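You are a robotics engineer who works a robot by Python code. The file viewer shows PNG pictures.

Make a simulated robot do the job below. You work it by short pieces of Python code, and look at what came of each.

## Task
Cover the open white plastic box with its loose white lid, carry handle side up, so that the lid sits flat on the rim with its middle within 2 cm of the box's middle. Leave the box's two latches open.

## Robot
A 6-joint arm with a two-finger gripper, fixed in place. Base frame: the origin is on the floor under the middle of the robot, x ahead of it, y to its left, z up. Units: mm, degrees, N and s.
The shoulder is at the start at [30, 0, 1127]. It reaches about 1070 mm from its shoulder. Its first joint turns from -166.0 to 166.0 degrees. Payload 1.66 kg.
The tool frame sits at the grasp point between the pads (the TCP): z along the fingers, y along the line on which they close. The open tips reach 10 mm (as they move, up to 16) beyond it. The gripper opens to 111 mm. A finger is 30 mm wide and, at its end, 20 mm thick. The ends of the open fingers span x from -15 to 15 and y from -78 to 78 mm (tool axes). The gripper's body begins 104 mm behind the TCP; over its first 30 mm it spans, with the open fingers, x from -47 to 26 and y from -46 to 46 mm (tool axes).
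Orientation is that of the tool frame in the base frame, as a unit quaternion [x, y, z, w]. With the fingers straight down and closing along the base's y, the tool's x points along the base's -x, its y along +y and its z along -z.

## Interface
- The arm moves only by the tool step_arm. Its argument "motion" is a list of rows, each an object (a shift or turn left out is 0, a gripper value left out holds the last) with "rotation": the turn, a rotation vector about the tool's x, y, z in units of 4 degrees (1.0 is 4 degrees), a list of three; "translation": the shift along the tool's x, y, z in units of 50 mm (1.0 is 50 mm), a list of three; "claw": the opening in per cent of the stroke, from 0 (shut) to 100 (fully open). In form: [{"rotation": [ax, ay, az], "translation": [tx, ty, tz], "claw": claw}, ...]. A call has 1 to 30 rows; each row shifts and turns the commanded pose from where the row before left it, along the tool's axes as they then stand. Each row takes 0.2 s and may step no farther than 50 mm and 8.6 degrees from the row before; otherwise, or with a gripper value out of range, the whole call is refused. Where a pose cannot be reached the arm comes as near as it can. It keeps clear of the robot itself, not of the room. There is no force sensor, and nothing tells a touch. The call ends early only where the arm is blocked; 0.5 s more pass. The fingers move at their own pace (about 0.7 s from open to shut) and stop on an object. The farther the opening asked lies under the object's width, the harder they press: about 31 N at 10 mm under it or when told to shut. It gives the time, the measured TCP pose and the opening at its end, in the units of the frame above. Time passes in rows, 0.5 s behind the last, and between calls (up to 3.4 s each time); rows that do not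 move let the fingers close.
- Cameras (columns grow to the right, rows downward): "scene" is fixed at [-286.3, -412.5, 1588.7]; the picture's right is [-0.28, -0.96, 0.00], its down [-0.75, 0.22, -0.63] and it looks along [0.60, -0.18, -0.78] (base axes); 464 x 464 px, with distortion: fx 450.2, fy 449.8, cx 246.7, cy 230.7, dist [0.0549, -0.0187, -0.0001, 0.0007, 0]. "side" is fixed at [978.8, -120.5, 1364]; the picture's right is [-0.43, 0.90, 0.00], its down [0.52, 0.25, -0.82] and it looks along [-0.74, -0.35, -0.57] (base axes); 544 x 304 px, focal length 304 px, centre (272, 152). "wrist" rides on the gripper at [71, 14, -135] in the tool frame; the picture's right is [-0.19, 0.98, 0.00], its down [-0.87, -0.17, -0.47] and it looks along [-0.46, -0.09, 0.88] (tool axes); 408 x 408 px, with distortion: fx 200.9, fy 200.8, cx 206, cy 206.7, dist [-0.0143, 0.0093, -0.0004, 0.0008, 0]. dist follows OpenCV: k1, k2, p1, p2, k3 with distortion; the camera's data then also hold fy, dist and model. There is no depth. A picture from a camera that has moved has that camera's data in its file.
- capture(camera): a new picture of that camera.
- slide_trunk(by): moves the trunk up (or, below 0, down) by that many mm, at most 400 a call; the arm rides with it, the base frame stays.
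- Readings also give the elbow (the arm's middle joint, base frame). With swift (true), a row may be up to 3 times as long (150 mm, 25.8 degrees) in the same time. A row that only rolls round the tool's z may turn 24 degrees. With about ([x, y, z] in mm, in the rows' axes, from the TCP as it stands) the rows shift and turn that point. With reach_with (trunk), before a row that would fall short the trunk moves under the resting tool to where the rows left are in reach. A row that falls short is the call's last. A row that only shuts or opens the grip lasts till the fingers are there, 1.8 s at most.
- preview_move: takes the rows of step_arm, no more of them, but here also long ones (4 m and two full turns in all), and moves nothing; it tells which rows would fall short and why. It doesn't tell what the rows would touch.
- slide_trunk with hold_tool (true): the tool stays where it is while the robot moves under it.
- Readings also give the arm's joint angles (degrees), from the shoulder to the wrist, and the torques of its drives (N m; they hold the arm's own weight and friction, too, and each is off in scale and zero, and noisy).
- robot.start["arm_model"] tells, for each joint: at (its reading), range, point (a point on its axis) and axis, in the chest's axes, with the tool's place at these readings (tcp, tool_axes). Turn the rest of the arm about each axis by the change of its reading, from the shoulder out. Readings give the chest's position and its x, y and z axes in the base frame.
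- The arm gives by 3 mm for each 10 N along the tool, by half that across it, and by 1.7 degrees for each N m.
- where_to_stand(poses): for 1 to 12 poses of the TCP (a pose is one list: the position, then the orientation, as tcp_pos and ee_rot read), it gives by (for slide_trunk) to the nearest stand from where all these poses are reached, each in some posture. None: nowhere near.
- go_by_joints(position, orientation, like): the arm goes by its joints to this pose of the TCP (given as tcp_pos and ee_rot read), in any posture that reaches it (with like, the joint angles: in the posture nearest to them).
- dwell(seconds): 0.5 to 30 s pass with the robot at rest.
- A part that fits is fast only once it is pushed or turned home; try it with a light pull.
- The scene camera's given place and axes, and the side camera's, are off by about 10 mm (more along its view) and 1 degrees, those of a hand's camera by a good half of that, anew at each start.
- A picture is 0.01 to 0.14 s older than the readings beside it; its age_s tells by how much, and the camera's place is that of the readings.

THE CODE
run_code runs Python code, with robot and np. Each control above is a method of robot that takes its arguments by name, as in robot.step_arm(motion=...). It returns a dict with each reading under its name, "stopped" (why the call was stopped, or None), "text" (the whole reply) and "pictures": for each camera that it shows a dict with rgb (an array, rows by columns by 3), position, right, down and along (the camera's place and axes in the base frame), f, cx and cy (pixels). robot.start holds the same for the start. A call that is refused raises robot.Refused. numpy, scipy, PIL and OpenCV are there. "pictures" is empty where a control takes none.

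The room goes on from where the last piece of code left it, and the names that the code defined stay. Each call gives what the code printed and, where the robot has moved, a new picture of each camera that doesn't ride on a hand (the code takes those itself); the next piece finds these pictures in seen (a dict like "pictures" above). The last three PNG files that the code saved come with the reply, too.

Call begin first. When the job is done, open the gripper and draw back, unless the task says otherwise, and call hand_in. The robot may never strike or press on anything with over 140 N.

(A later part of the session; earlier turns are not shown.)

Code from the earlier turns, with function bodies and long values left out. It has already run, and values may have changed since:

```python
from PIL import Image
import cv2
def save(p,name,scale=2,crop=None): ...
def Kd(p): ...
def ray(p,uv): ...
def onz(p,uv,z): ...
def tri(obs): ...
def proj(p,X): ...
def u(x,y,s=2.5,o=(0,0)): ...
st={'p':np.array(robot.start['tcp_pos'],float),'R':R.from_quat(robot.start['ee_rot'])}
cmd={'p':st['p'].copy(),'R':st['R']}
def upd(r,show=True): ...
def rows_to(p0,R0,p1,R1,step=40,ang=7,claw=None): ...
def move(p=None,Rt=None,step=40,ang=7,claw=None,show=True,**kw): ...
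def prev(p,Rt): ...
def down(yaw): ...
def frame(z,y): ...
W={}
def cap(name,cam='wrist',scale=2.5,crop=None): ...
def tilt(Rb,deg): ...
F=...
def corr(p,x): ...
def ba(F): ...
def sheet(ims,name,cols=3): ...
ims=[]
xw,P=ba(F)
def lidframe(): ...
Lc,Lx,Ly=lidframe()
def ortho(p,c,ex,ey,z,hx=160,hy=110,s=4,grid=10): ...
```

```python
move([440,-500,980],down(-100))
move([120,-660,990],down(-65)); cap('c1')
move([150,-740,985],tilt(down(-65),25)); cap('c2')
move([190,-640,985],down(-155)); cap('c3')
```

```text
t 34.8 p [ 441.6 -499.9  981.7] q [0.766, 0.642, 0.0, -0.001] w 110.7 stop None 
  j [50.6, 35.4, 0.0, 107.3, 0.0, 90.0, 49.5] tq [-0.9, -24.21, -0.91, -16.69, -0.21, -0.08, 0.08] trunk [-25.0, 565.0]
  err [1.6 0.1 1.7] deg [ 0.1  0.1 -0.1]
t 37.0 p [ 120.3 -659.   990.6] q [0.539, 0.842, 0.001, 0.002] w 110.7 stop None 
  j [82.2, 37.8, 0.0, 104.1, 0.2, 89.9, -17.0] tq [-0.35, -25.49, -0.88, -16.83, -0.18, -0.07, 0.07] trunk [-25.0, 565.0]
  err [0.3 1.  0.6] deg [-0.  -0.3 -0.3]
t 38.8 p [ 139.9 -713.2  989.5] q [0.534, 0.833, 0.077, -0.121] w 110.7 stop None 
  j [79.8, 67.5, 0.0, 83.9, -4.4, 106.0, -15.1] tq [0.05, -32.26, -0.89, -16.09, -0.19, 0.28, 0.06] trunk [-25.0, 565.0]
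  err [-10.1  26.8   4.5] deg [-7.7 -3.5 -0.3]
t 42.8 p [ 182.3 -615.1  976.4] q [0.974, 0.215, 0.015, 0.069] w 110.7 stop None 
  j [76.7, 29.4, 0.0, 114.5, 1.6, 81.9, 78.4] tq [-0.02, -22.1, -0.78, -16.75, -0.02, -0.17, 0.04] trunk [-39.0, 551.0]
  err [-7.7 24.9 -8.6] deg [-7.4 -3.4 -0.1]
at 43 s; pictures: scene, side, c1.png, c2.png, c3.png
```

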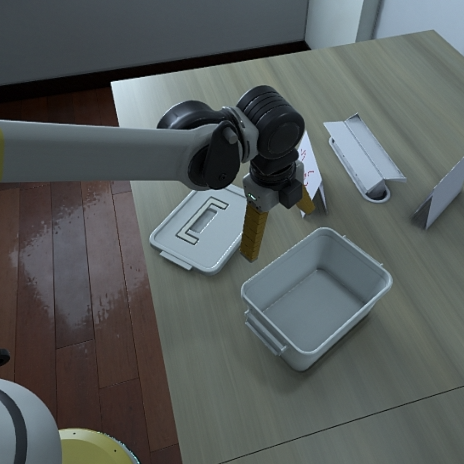

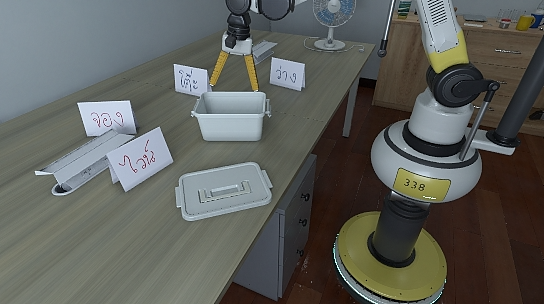

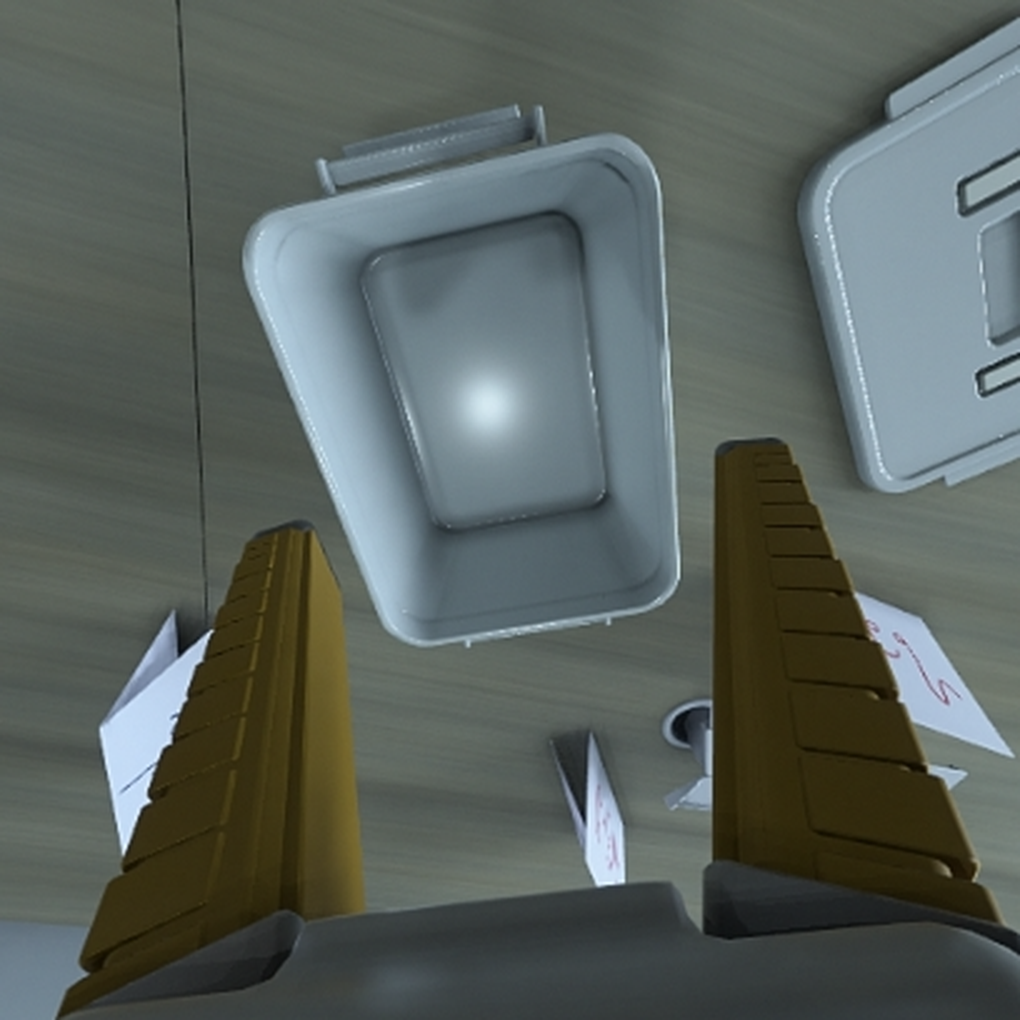

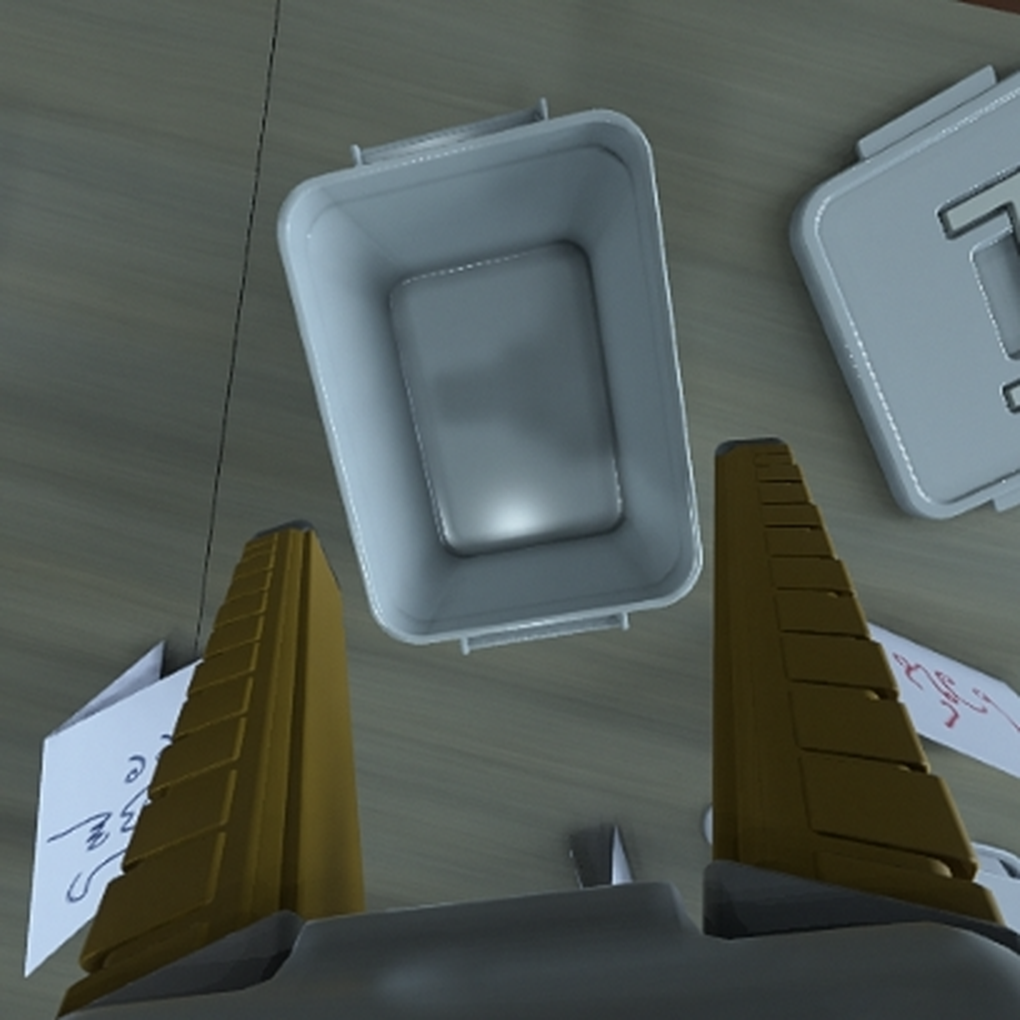

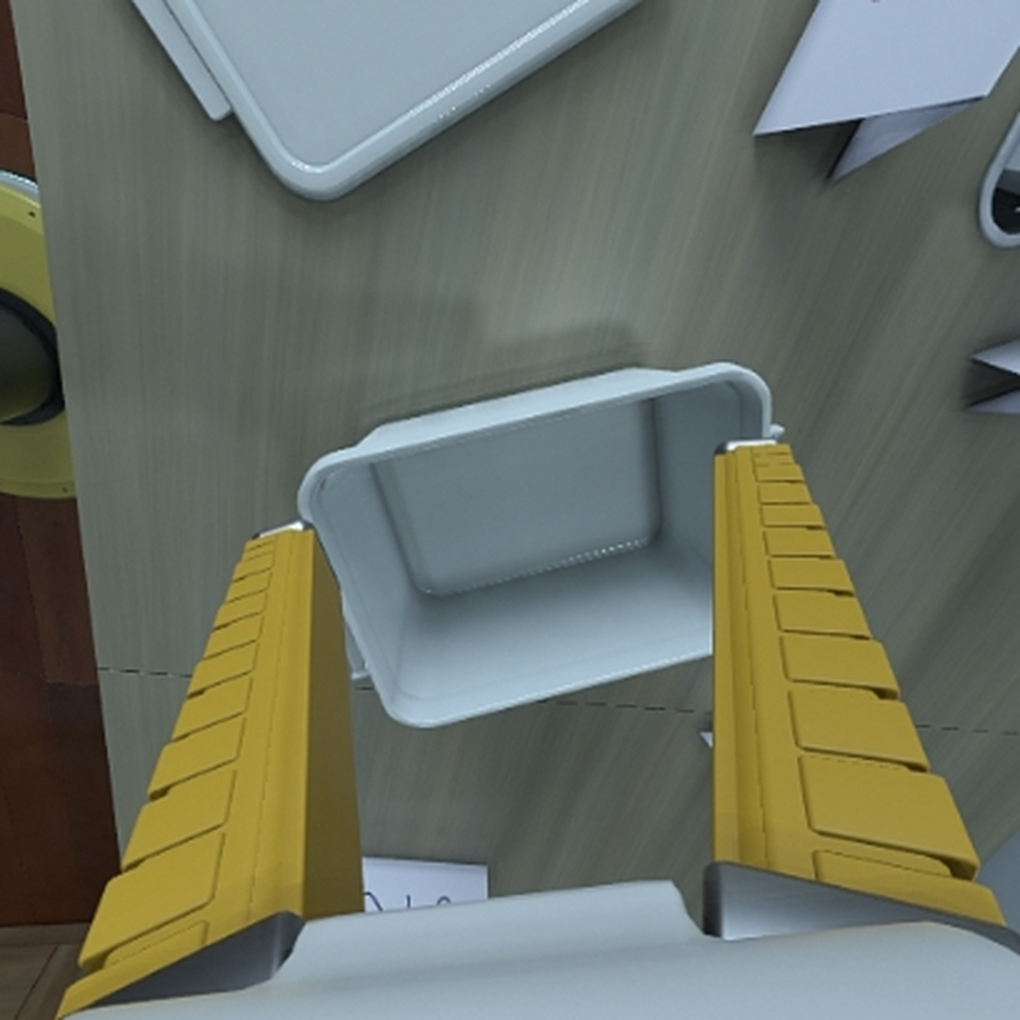

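```python
def sync(): cmd['p']=st['p'].copy();cmd['R']=st['R']
sync()
_move=move
def move(p=None,Rt=None,**kw):
    r=_move(p,Rt,**kw)
    e=np.linalg.norm(st['p']-cmd['p']);a=np.degrees((st['R']*cmd['R'].inv()).magnitude())
    if e>8 or a>2.5 or 'short' in r['text']:
        print('!!',r['text']);sync()
    return r
move([120,-660,1000],down(-65))
move([60,-700,990],down(25)); cap('c4')
move([120,-660,1000],down(-65))
move([85,-600,960],tilt(down(-65),-10));cap('c5')
```

```text
t 45.8 p [ 119.3 -659.1 1000.3] q [0.537, 0.844, -0.001, 0.002] w 110.7 stop None 
  j [82.4, 37.5, 0.0, 103.3, 0.2, 89.8, -17.4] tq [-0.7, -25.23, -0.91, -16.91, -0.12, -0.06, 0.1] trunk [-31.0, 559.0]
  err [-0.7  0.9  0.3] deg [-0.2 -0.1  0.1]
t 48.8 p [  60.7 -701.1  991.2] q [-0.218, 0.976, -0.002, 0.001] w 110.7 stop None 
  j [87.6, 43.6, 0.0, 99.8, 0.1, 89.7, -112.7] tq [-0.57, -28.01, -0.96, -17.08, -0.16, -0.11, 0.03] trunk [-25.0, 565.0]
  err [ 0.7 -1.1  1.2] deg [-0.2 -0.2  0.2]
t 51.7 p [ 119.  -658.5 1001.4] q [0.538, 0.843, -0.002, 0.002] w 110.7 stop None 
  j [82.2, 37.2, 0.0, 102.6, -0.1, 89.7, -17.1] tq [0.37, -25.47, -0.68, -17.09, -0.05, -0.02, 0.07] trunk [-25.0, 565.0]
  err [-1.   1.5  1.4] deg [-0.3 -0.1 -0.1]
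t 52.7 p [  84.7 -600.   959.1] q [0.537, 0.839, -0.051, 0.073] w 110.7 stop None 
  j [86.2, 24.6, 0.0, 118.2, 3.4, 80.4, -21.2] tq [-0.34, -20.65, -0.79, -16.05, -0.06, -0.17, 0.04] trunk [-25.0, 565.0]
  err [-0.3  0.  -0.9] deg [-0.4  0.3 -0.3]
at 53 s; pictures: scene, side, c4.png, c5.png
```

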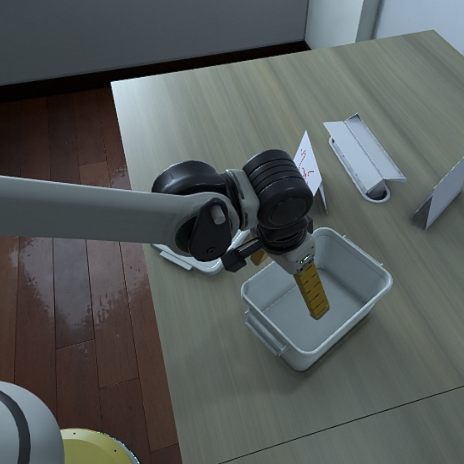

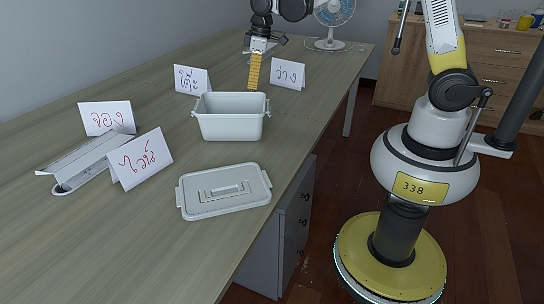

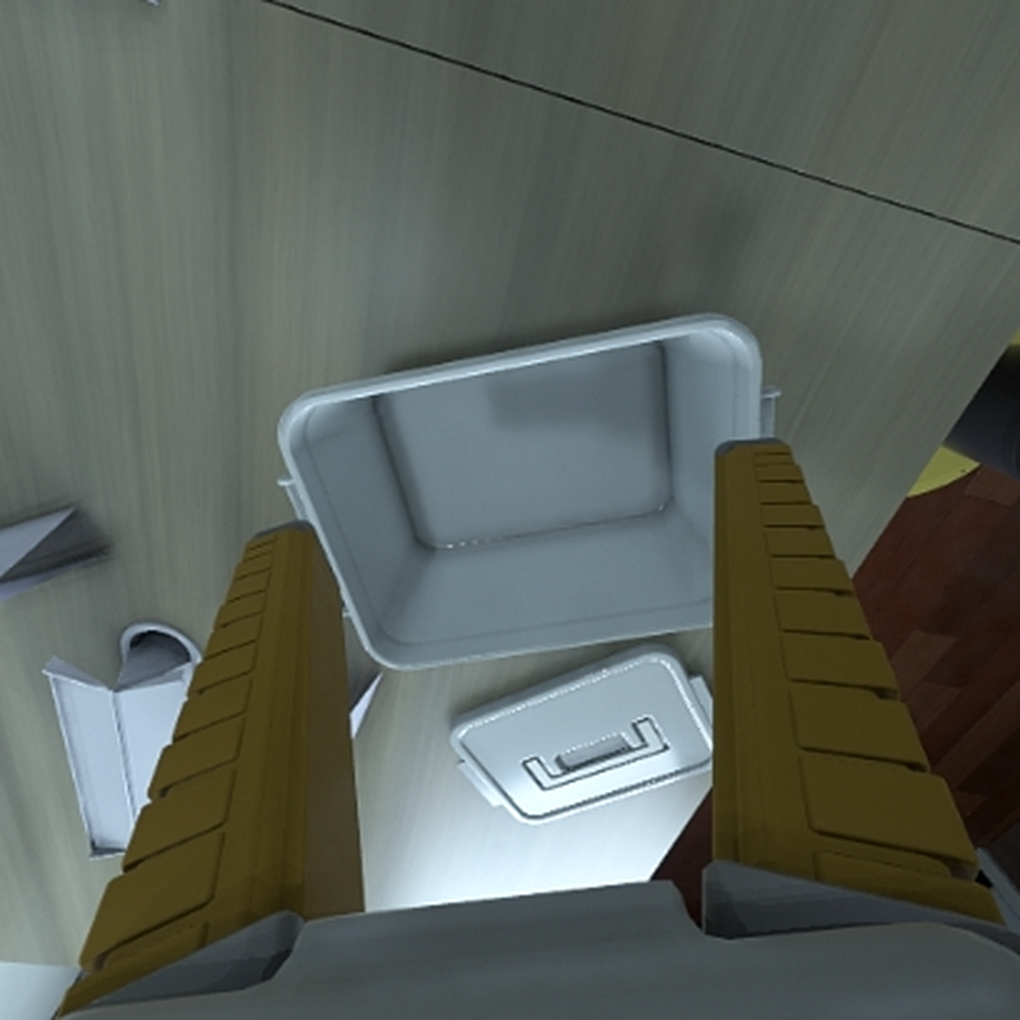

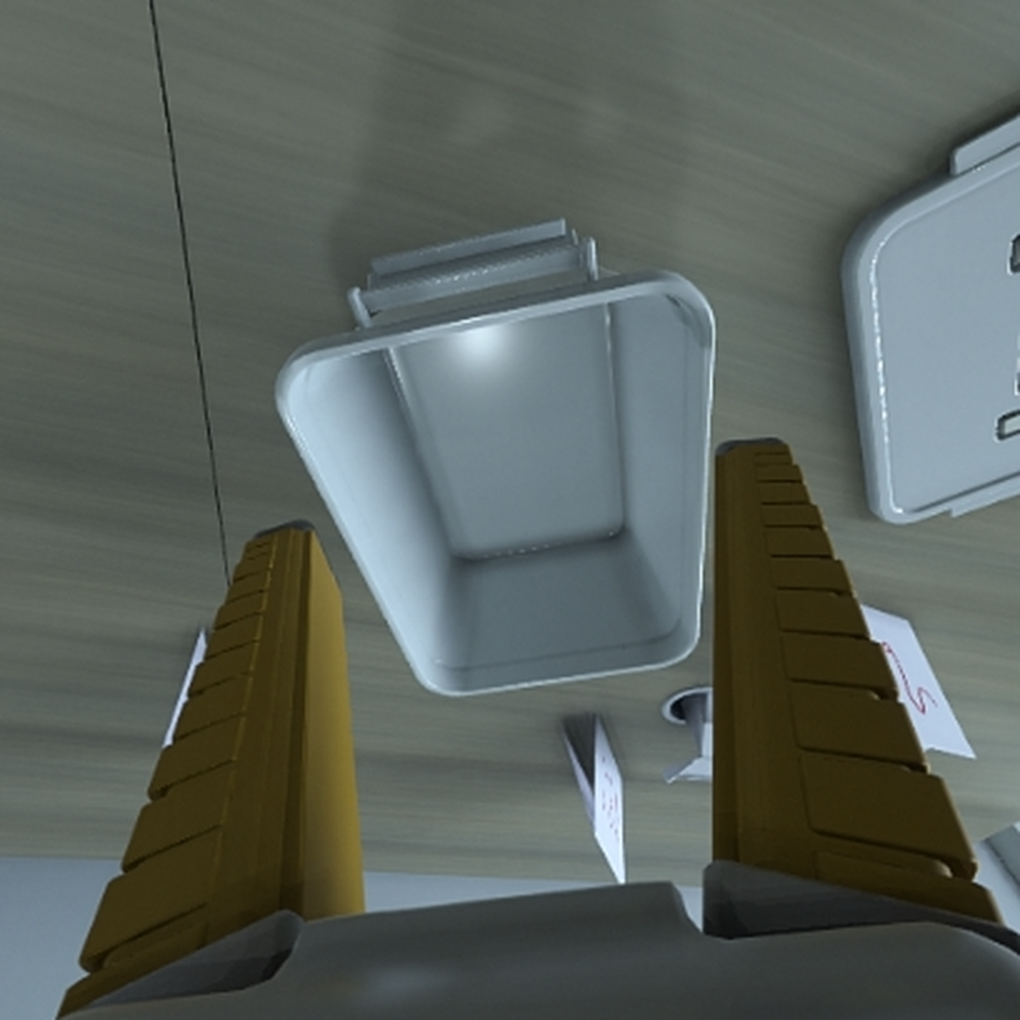

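```python
F.update({'B1':{'c1':(538,106),'c2':(544,99),'c5':(589,239)},
'B2':{'c1':(320,160),'c2':(355,147),'c5':(353,290),'c4':(780,392)},
'B3':{'c1':(608,625),'c2':(626,629),'c3':(783,429)},
'B4':{'c1':(468,647),'c2':(466,654),'c4':(279,482)},
'K1':{'c1':(551,738),'c2':(569,836),'c5':(561,722),'c4':(108,552),'c3':(965,408)},
'K2':{'c1':(592,732),'c2':(614,826),'c5':(597,714),'c3':(968,358)}})
F.pop('K1');F.pop('K2')
xw,P=ba(F);print({k:P[k] for k in P if k[0] in 'BKt'})
Bc=np.mean([P['B%d'%i] for i in(1,2,3,4)],0);Bx=P['B3']-P['B1']+P['B4']-P['B2'];Bx[2]=0;Bx/=np.linalg.norm(Bx);By=np.cross([0,0,1],Bx)
print(Bc,np.degrees(np.arctan2(Bx[1],Bx[0])))
ims=[ortho(corr(W[n],xw),Bc,Bx,By,875,s=3) for n in('c1','c2','c3','c4','c5')]
sheet(ims[:2],'o1.png',1);sheet(ims[2:4],'o2.png',1);sheet(ims[4:],'o3.png',1)
```

```text
x [2.53, -1.03, 2.71, 0.88, 0.5, -0.11] rms 0.41794034992625045 sd [0.77, 0.59, 1.84, 0.13, 0.13, 0.2, 0.54, 0.72, 1.76]
{'t1': array([ 354.2, -400.5,  762. ]), 't2': array([ 293. , -456.8,  760.9]), 't3': array([ 540. , -603.6,  761.9]), 't4': array([ 479. , -658.5,  762.7]), 'B1': array([  99.7, -528.2,  860.2]), 'B2': array([  12.9, -568.9,  858.2]), 'B3': array([ 217.4, -780.2,  859.7]), 'B4': array([ 130.4, -821.4,  859.6])}
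[ 115.1 -674.7  859.4] -64.99915223935693
at 53 s; pictures: o1.png, o2.png, o3.png
```

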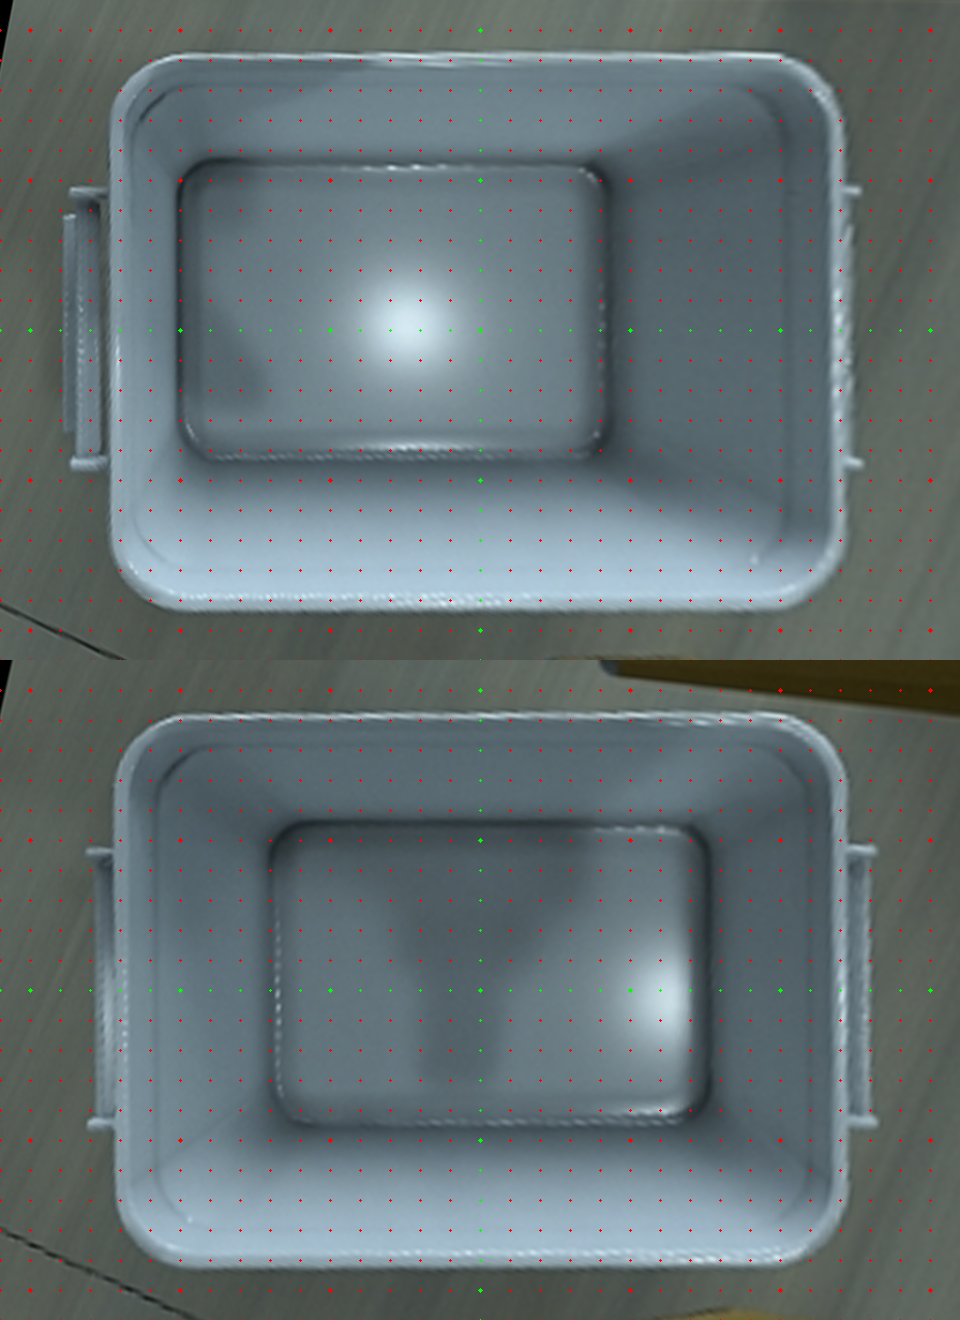

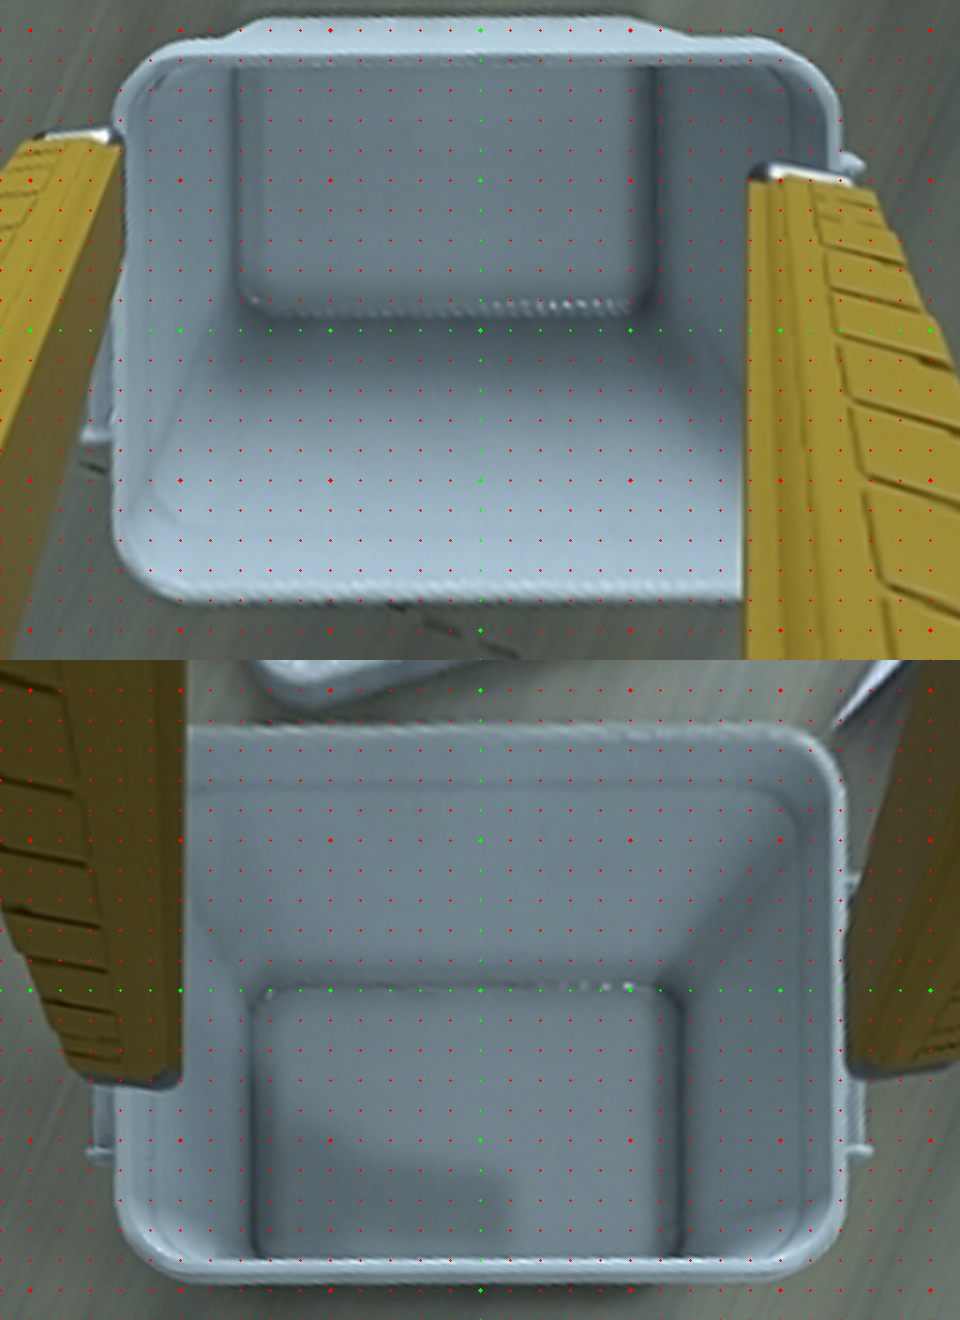

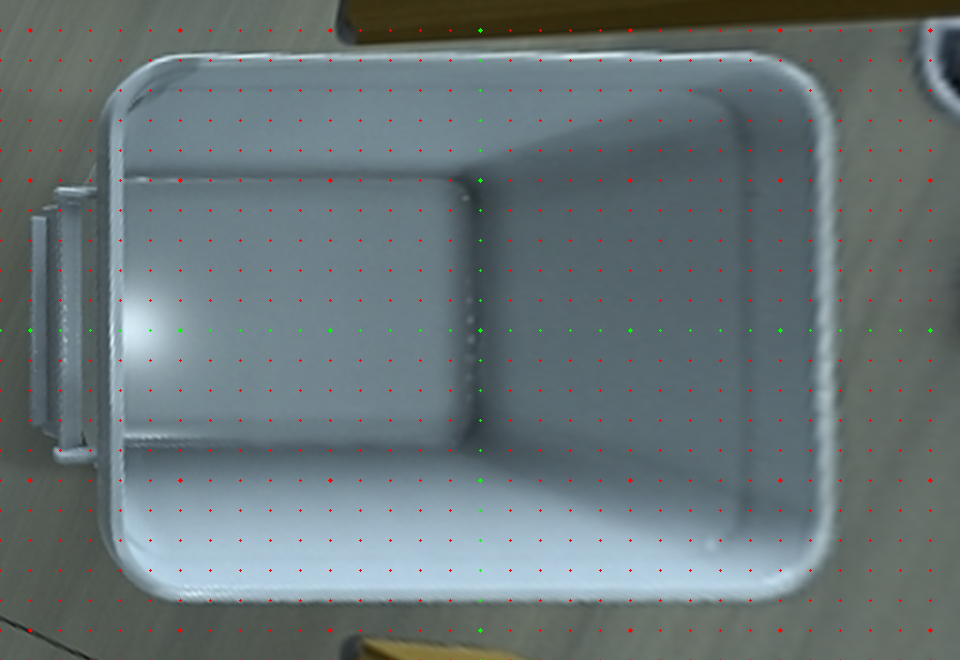

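```python
Lc,Lx,Ly=lidframe();Lyaw=np.degrees(np.arctan2(Lx[1],Lx[0]));print(Lc,Lyaw)
move([120,-620,1000],down(-65))
G=Lc+64.5*Ly
move([G[0],G[1],980],down(Lyaw),claw=68.5)
move([G[0],G[1],800],step=30)
move([G[0],G[1],790],step=5)
cap('g1')
Image.fromarray(ortho(corr(W['g1'],xw),Lc,Lx,Ly,760)).save('o1.png')
```

```text
[ 416.5 -529.8  761.9] -47.40723703748167
t 53.6 p [ 120.9 -619.5 1000.6] q [0.539, 0.842, -0.001, 0.002] w 110.7 stop None 
  j [81.7, 31.3, 0.0, 106.3, 0.1, 89.8, -16.5] tq [0.29, -23.0, -0.65, -16.41, -0.07, -0.08, 0.01] trunk [-25.0, 565.0]
  err [0.9 0.5 0.6] deg [-0.2 -0.1 -0.3]
t 56.1 p [ 462.  -485.7  981.1] q [0.401, 0.916, -0.001, -0.003] w 76.6 stop None 
  j [48.1, 36.1, 0.0, 106.8, -0.3, 90.4, -0.7] tq [-0.47, -25.06, -0.61, -15.76, -0.04, 0.01, -0.03] trunk [-25.0, 565.0]
  err [-2.   0.5  1.1] deg [0.  0.4 0.1]
t 57.8 p [ 463.4 -485.6  801.5] q [0.401, 0.916, -0.001, -0.002] w 76.6 stop None 
  j [48.2, 49.5, 0.0, 129.4, -0.2, 90.1, -0.8] tq [0.03, -26.06, -1.12, -14.5, -0.13, 0.01, -0.01] trunk [-25.0, 565.0]
  err [-0.6  0.6  1.5] deg [-0.   0.3  0.1]
t 58.5 p [ 463.4 -486.3  790.9] q [0.401, 0.916, -0.001, -0.002] w 76.6 stop None 
  j [48.2, 50.5, 0.0, 130.6, -0.2, 90.1, -0.8] tq [-0.23, -26.2, -0.94, -13.55, -0.11, 0.09, 0.02] trunk [-25.0, 565.0]
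  err [-0.6 -0.1  0.9] deg [-0.   0.3  0.1]
at 59 s; pictures: scene, side, g1.png, o1.png
```

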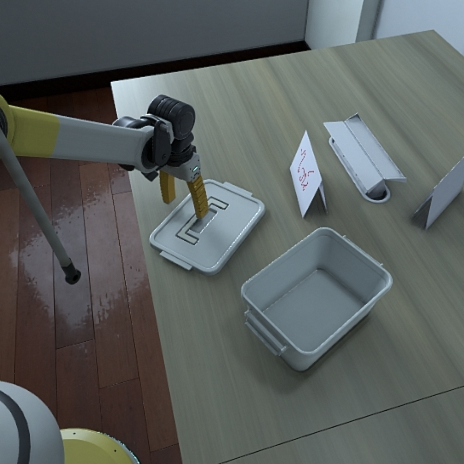

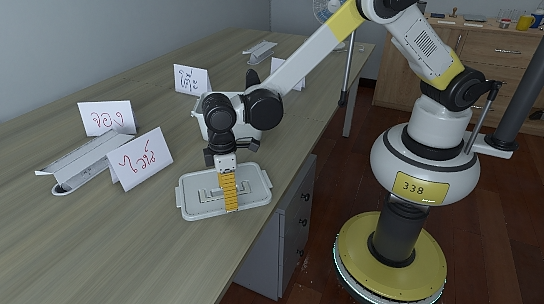

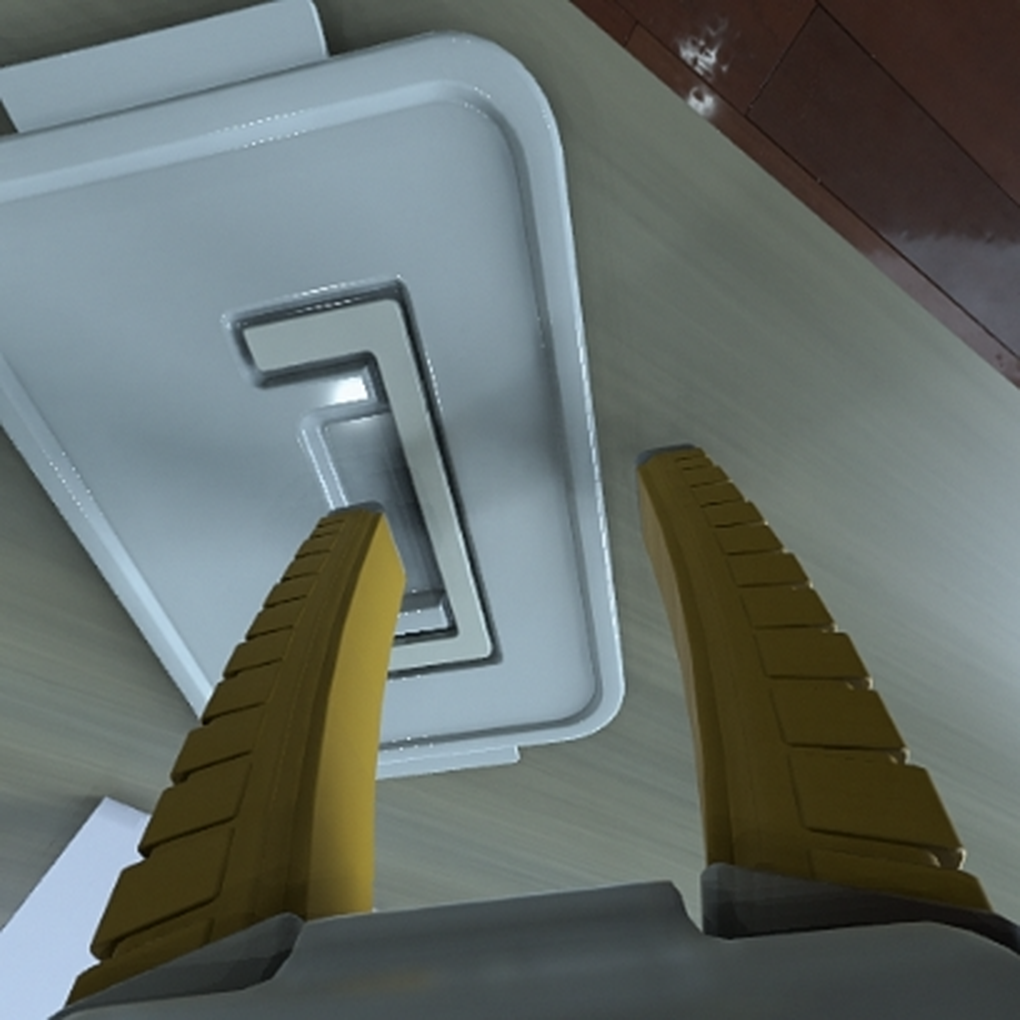

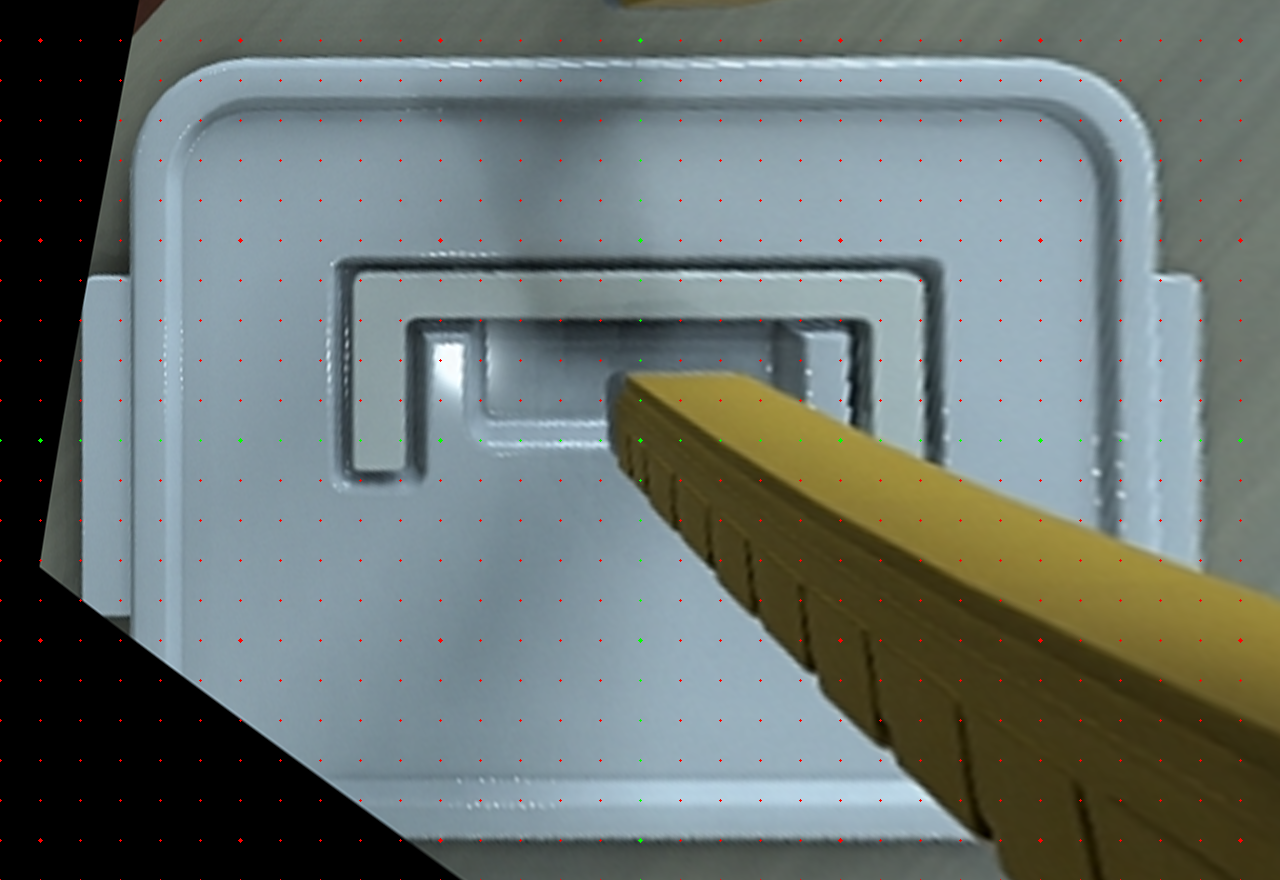

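```python
def tipxy(p,uv,x=15):
    q=corr(p,xw);o,v=ray(q,u(*uv));o=p['R'].inv().apply(o-p['tcp']);v=p['R'].inv().apply(v);return o+v*(x-o[0])/v[0]
for n,uv,x in[('g1',(383,508),15),('g1',(332,511),15),('g1',(405,573),-15),('g1',(638,458),15),('g1',(692,446),15),('g1',(640,520),-15),('b2',(312,526),15),('b2',(254,534),15),('b2',(340,590),-15),('b2',(716,448),15),('b2',(780,439),15)]: print(n,uv,tipxy(W[n],uv,x))
save(W['g1'],'z1.png',6,(110,160,300,260))
```

```text
g1 (383, 508) [ 15.  -37.9   7.3]
g1 (332, 511) [ 15.  -56.1  12. ]
g1 (405, 573) [-15.  -41.5  16.5]
g1 (638, 458) [15.  41.5 11.5]
g1 (692, 446) [15.  58.4 13.5]
g1 (640, 520) [-15.   43.4  26.5]
b2 (312, 526) [ 15.  -58.4   1. ]
b2 (254, 534) [ 15.  -77.7   2.6]
b2 (340, 590) [-15.  -63.6  11.1]
b2 (716, 448) [15.  62.4  6.2]
b2 (780, 439) [15.  79.7  4.6]
at 59 s; pictures: z1.png
```

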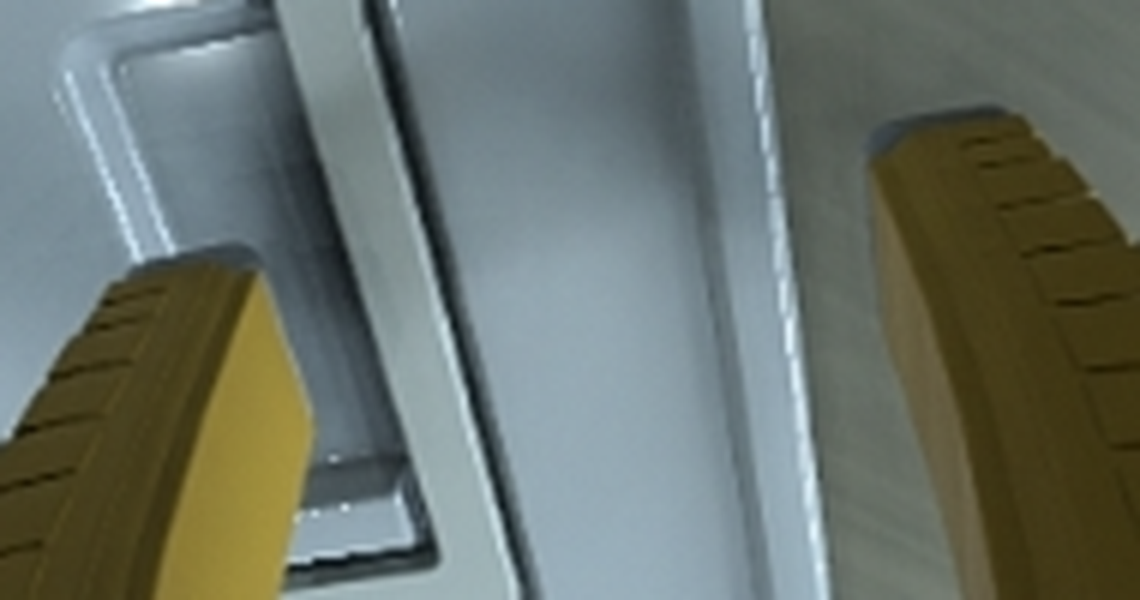

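```python
G=Lc+65*Ly
for z in(778,774,771,768,765):
    move([G[0],G[1],z],step=4,show=False);print(z,st['p'],st['tq'],st['w'],np.degrees((st['R']*cmd['R'].inv()).as_rotvec()))
    if st['p'][2]-z>2.5: break
cap('g2');cap('s2','side',6,(160,140,290,230))
```

```text
778 [ 462.8 -486.5  778.7] [0.27, -26.84, -0.61, -13.39, -0.03, -0.01, 0.06] 76.6 [-0.   0.3  0.1]
774 [ 463.  -486.5  773. ] [0.05, -26.86, -0.53, -14.11, -0.11, 0.0, -0.01] 76.6 [-0.   0.3  0.1]
771 [ 464.1 -484.   770.6] [-0.12, -26.59, -1.1, -13.84, -0.09, 0.0, 0.05] 76.6 [-0.   0.3  0.1]
768 [ 463.  -485.9  768.7] [-0.37, -26.91, -0.86, -13.61, -0.08, -0.06, 0.05] 76.6 [-0.   0.3  0.1]
765 [ 463.8 -487.   768.8] [-1.27, -25.77, -0.97, -12.25, 0.2, -0.19, 0.1] 76.6 [-0.2  0.5 -0. ]
at 62 s; pictures: scene, side, g2.png, s2.png
```

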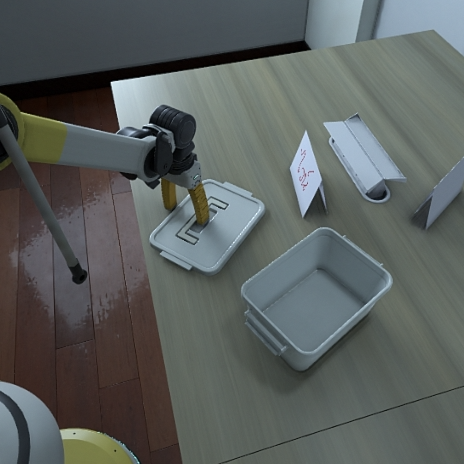

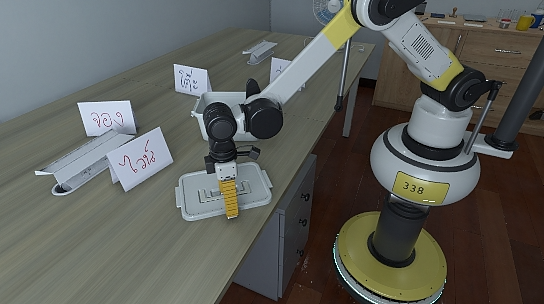

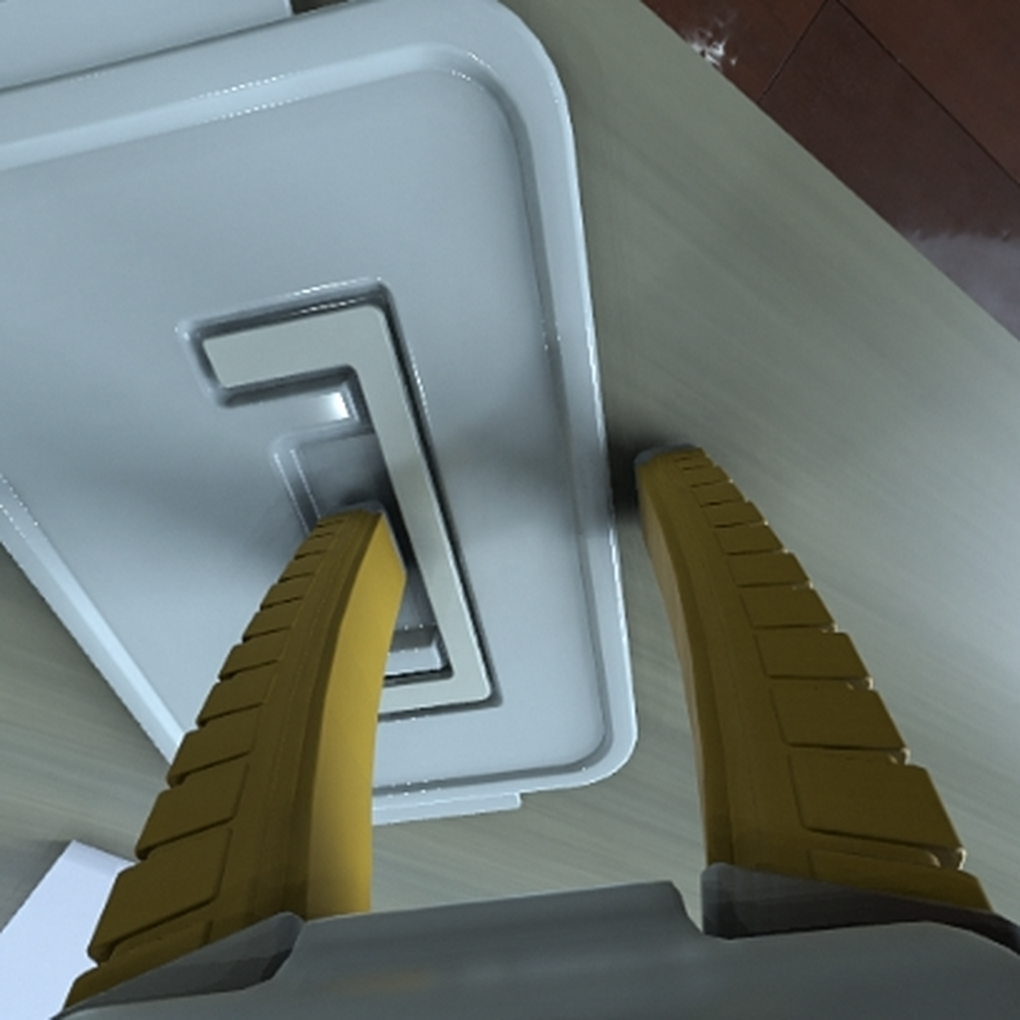

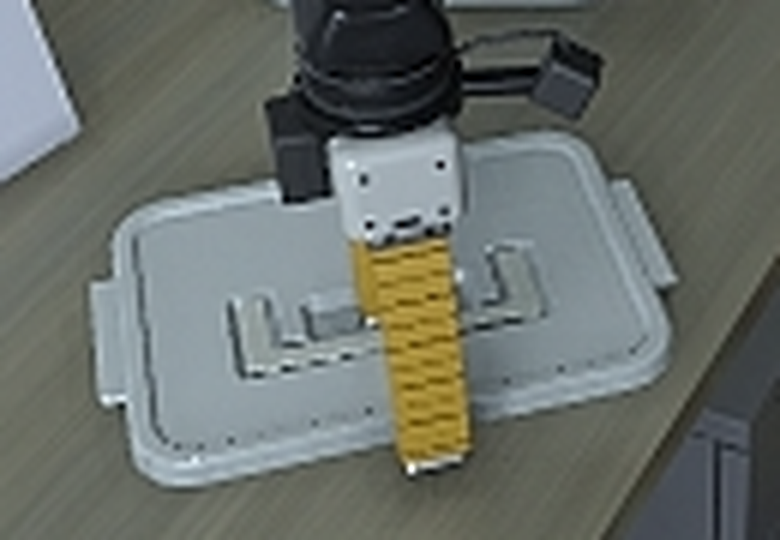

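```python
G=Lc+64*Ly
move([G[0],G[1],768.3],step=4)
def grip(c,n=1):
    r=robot.step_arm(motion=[{'claw':c}]*n);upd(r);return r
grip(62);grip(56);grip(48,2)
cap('g3');cap('s2','side',6,(160,140,290,230))
```

```text
t 62.1 p [ 463.7 -485.9  767.1] q [0.402, 0.915, -0.003, -0.003] w 76.6 stop None 
  j [48.1, 52.9, 0.0, 132.8, -0.4, 90.1, -0.7] tq [0.46, -26.05, -0.82, -13.08, -0.09, 0.03, 0.03] trunk [-25.0, 565.0]
  err [ 0.   0.6 -1.2] deg [-0.2  0.5 -0. ]
t 62.7 p [ 463.6 -485.9  767. ] q [0.402, 0.916, -0.002, -0.001] w 69.7 stop None 
  j [48.1, 52.9, 0.0, 132.9, -0.3, 90.1, -0.8] tq [-0.36, -26.34, -0.97, -13.16, -0.09, -0.03, 0.04] trunk [-25.0, 565.0]
t 63.3 p [ 463.5 -486.   767.4] q [0.402, 0.916, -0.002, -0.003] w 64.3 stop None 
  j [48.1, 52.9, 0.0, 132.8, -0.4, 90.1, -0.8] tq [-0.52, -26.55, -0.84, -12.98, 0.03, 0.01, 0.05] trunk [-25.0, 565.0]
t 64.3 p [ 464.1 -486.6  769.2] q [0.402, 0.916, -0.003, -0.003] w 60.4 stop None 
  j [48.1, 52.8, 0.0, 132.7, -0.5, 90.1, -0.7] tq [0.43, -26.02, -0.85, -12.6, -0.13, 0.05, 0.03] trunk [-25.0, 565.0]
at 64 s; pictures: scene, side, g3.png, s2.png
```

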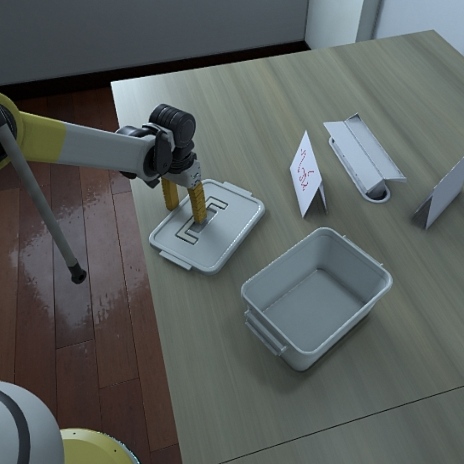

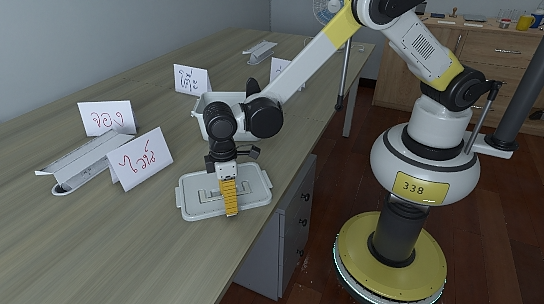

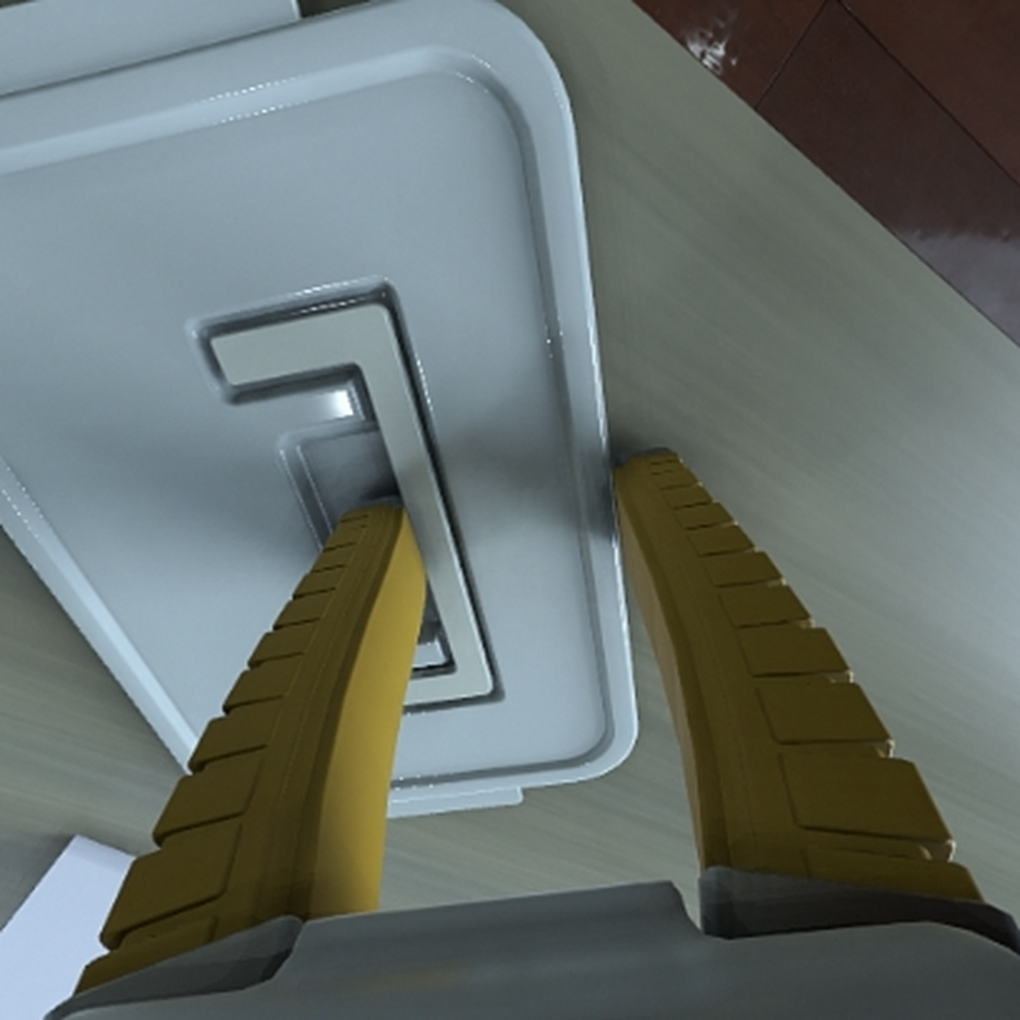

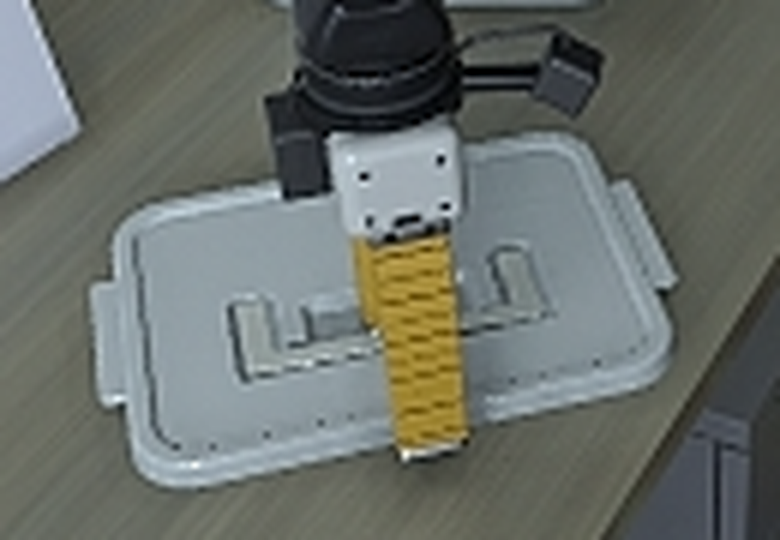

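```python
grip(43,2)
move([G[0],G[1],788],step=4)
upd(robot.dwell(seconds=1))
cap('g4');cap('s2','side',6,(160,140,290,230));cap('s1','scene',6,(130,150,290,290))
```

```text
t 65.0 p [ 462.5 -485.6  771. ] q [0.402, 0.916, -0.003, -0.002] w 55.4 stop None 
  j [48.0, 52.7, 0.0, 132.7, -0.5, 90.0, -0.7] tq [0.63, -25.17, -0.66, -11.29, 0.05, 0.37, 0.07] trunk [-25.0, 565.0]
t 66.4 p [ 463.7 -485.1  786.8] q [0.402, 0.916, -0.003, 0.002] w 48.4 stop None 
  j [48.2, 50.7, 0.0, 131.2, -0.2, 89.7, -0.9] tq [-0.27, -26.89, -0.67, -13.44, -0.09, -0.04, -0.01] trunk [-25.0, 565.0]
  err [ 0.   1.4 -1.2] deg [-0.4 -0.1  0. ]
t 67.4 p [ 463.7 -485.1  786.7] q [0.402, 0.916, -0.003, 0.002] w 48.4 stop None 
  j [48.2, 50.7, 0.0, 131.2, -0.2, 89.7, -0.9] tq [0.08, -26.54, -1.2, -14.24, -0.07, 0.01, 0.05] trunk [-25.0, 565.0]
at 67 s; pictures: scene, side, g4.png, s2.png, s1.png
```

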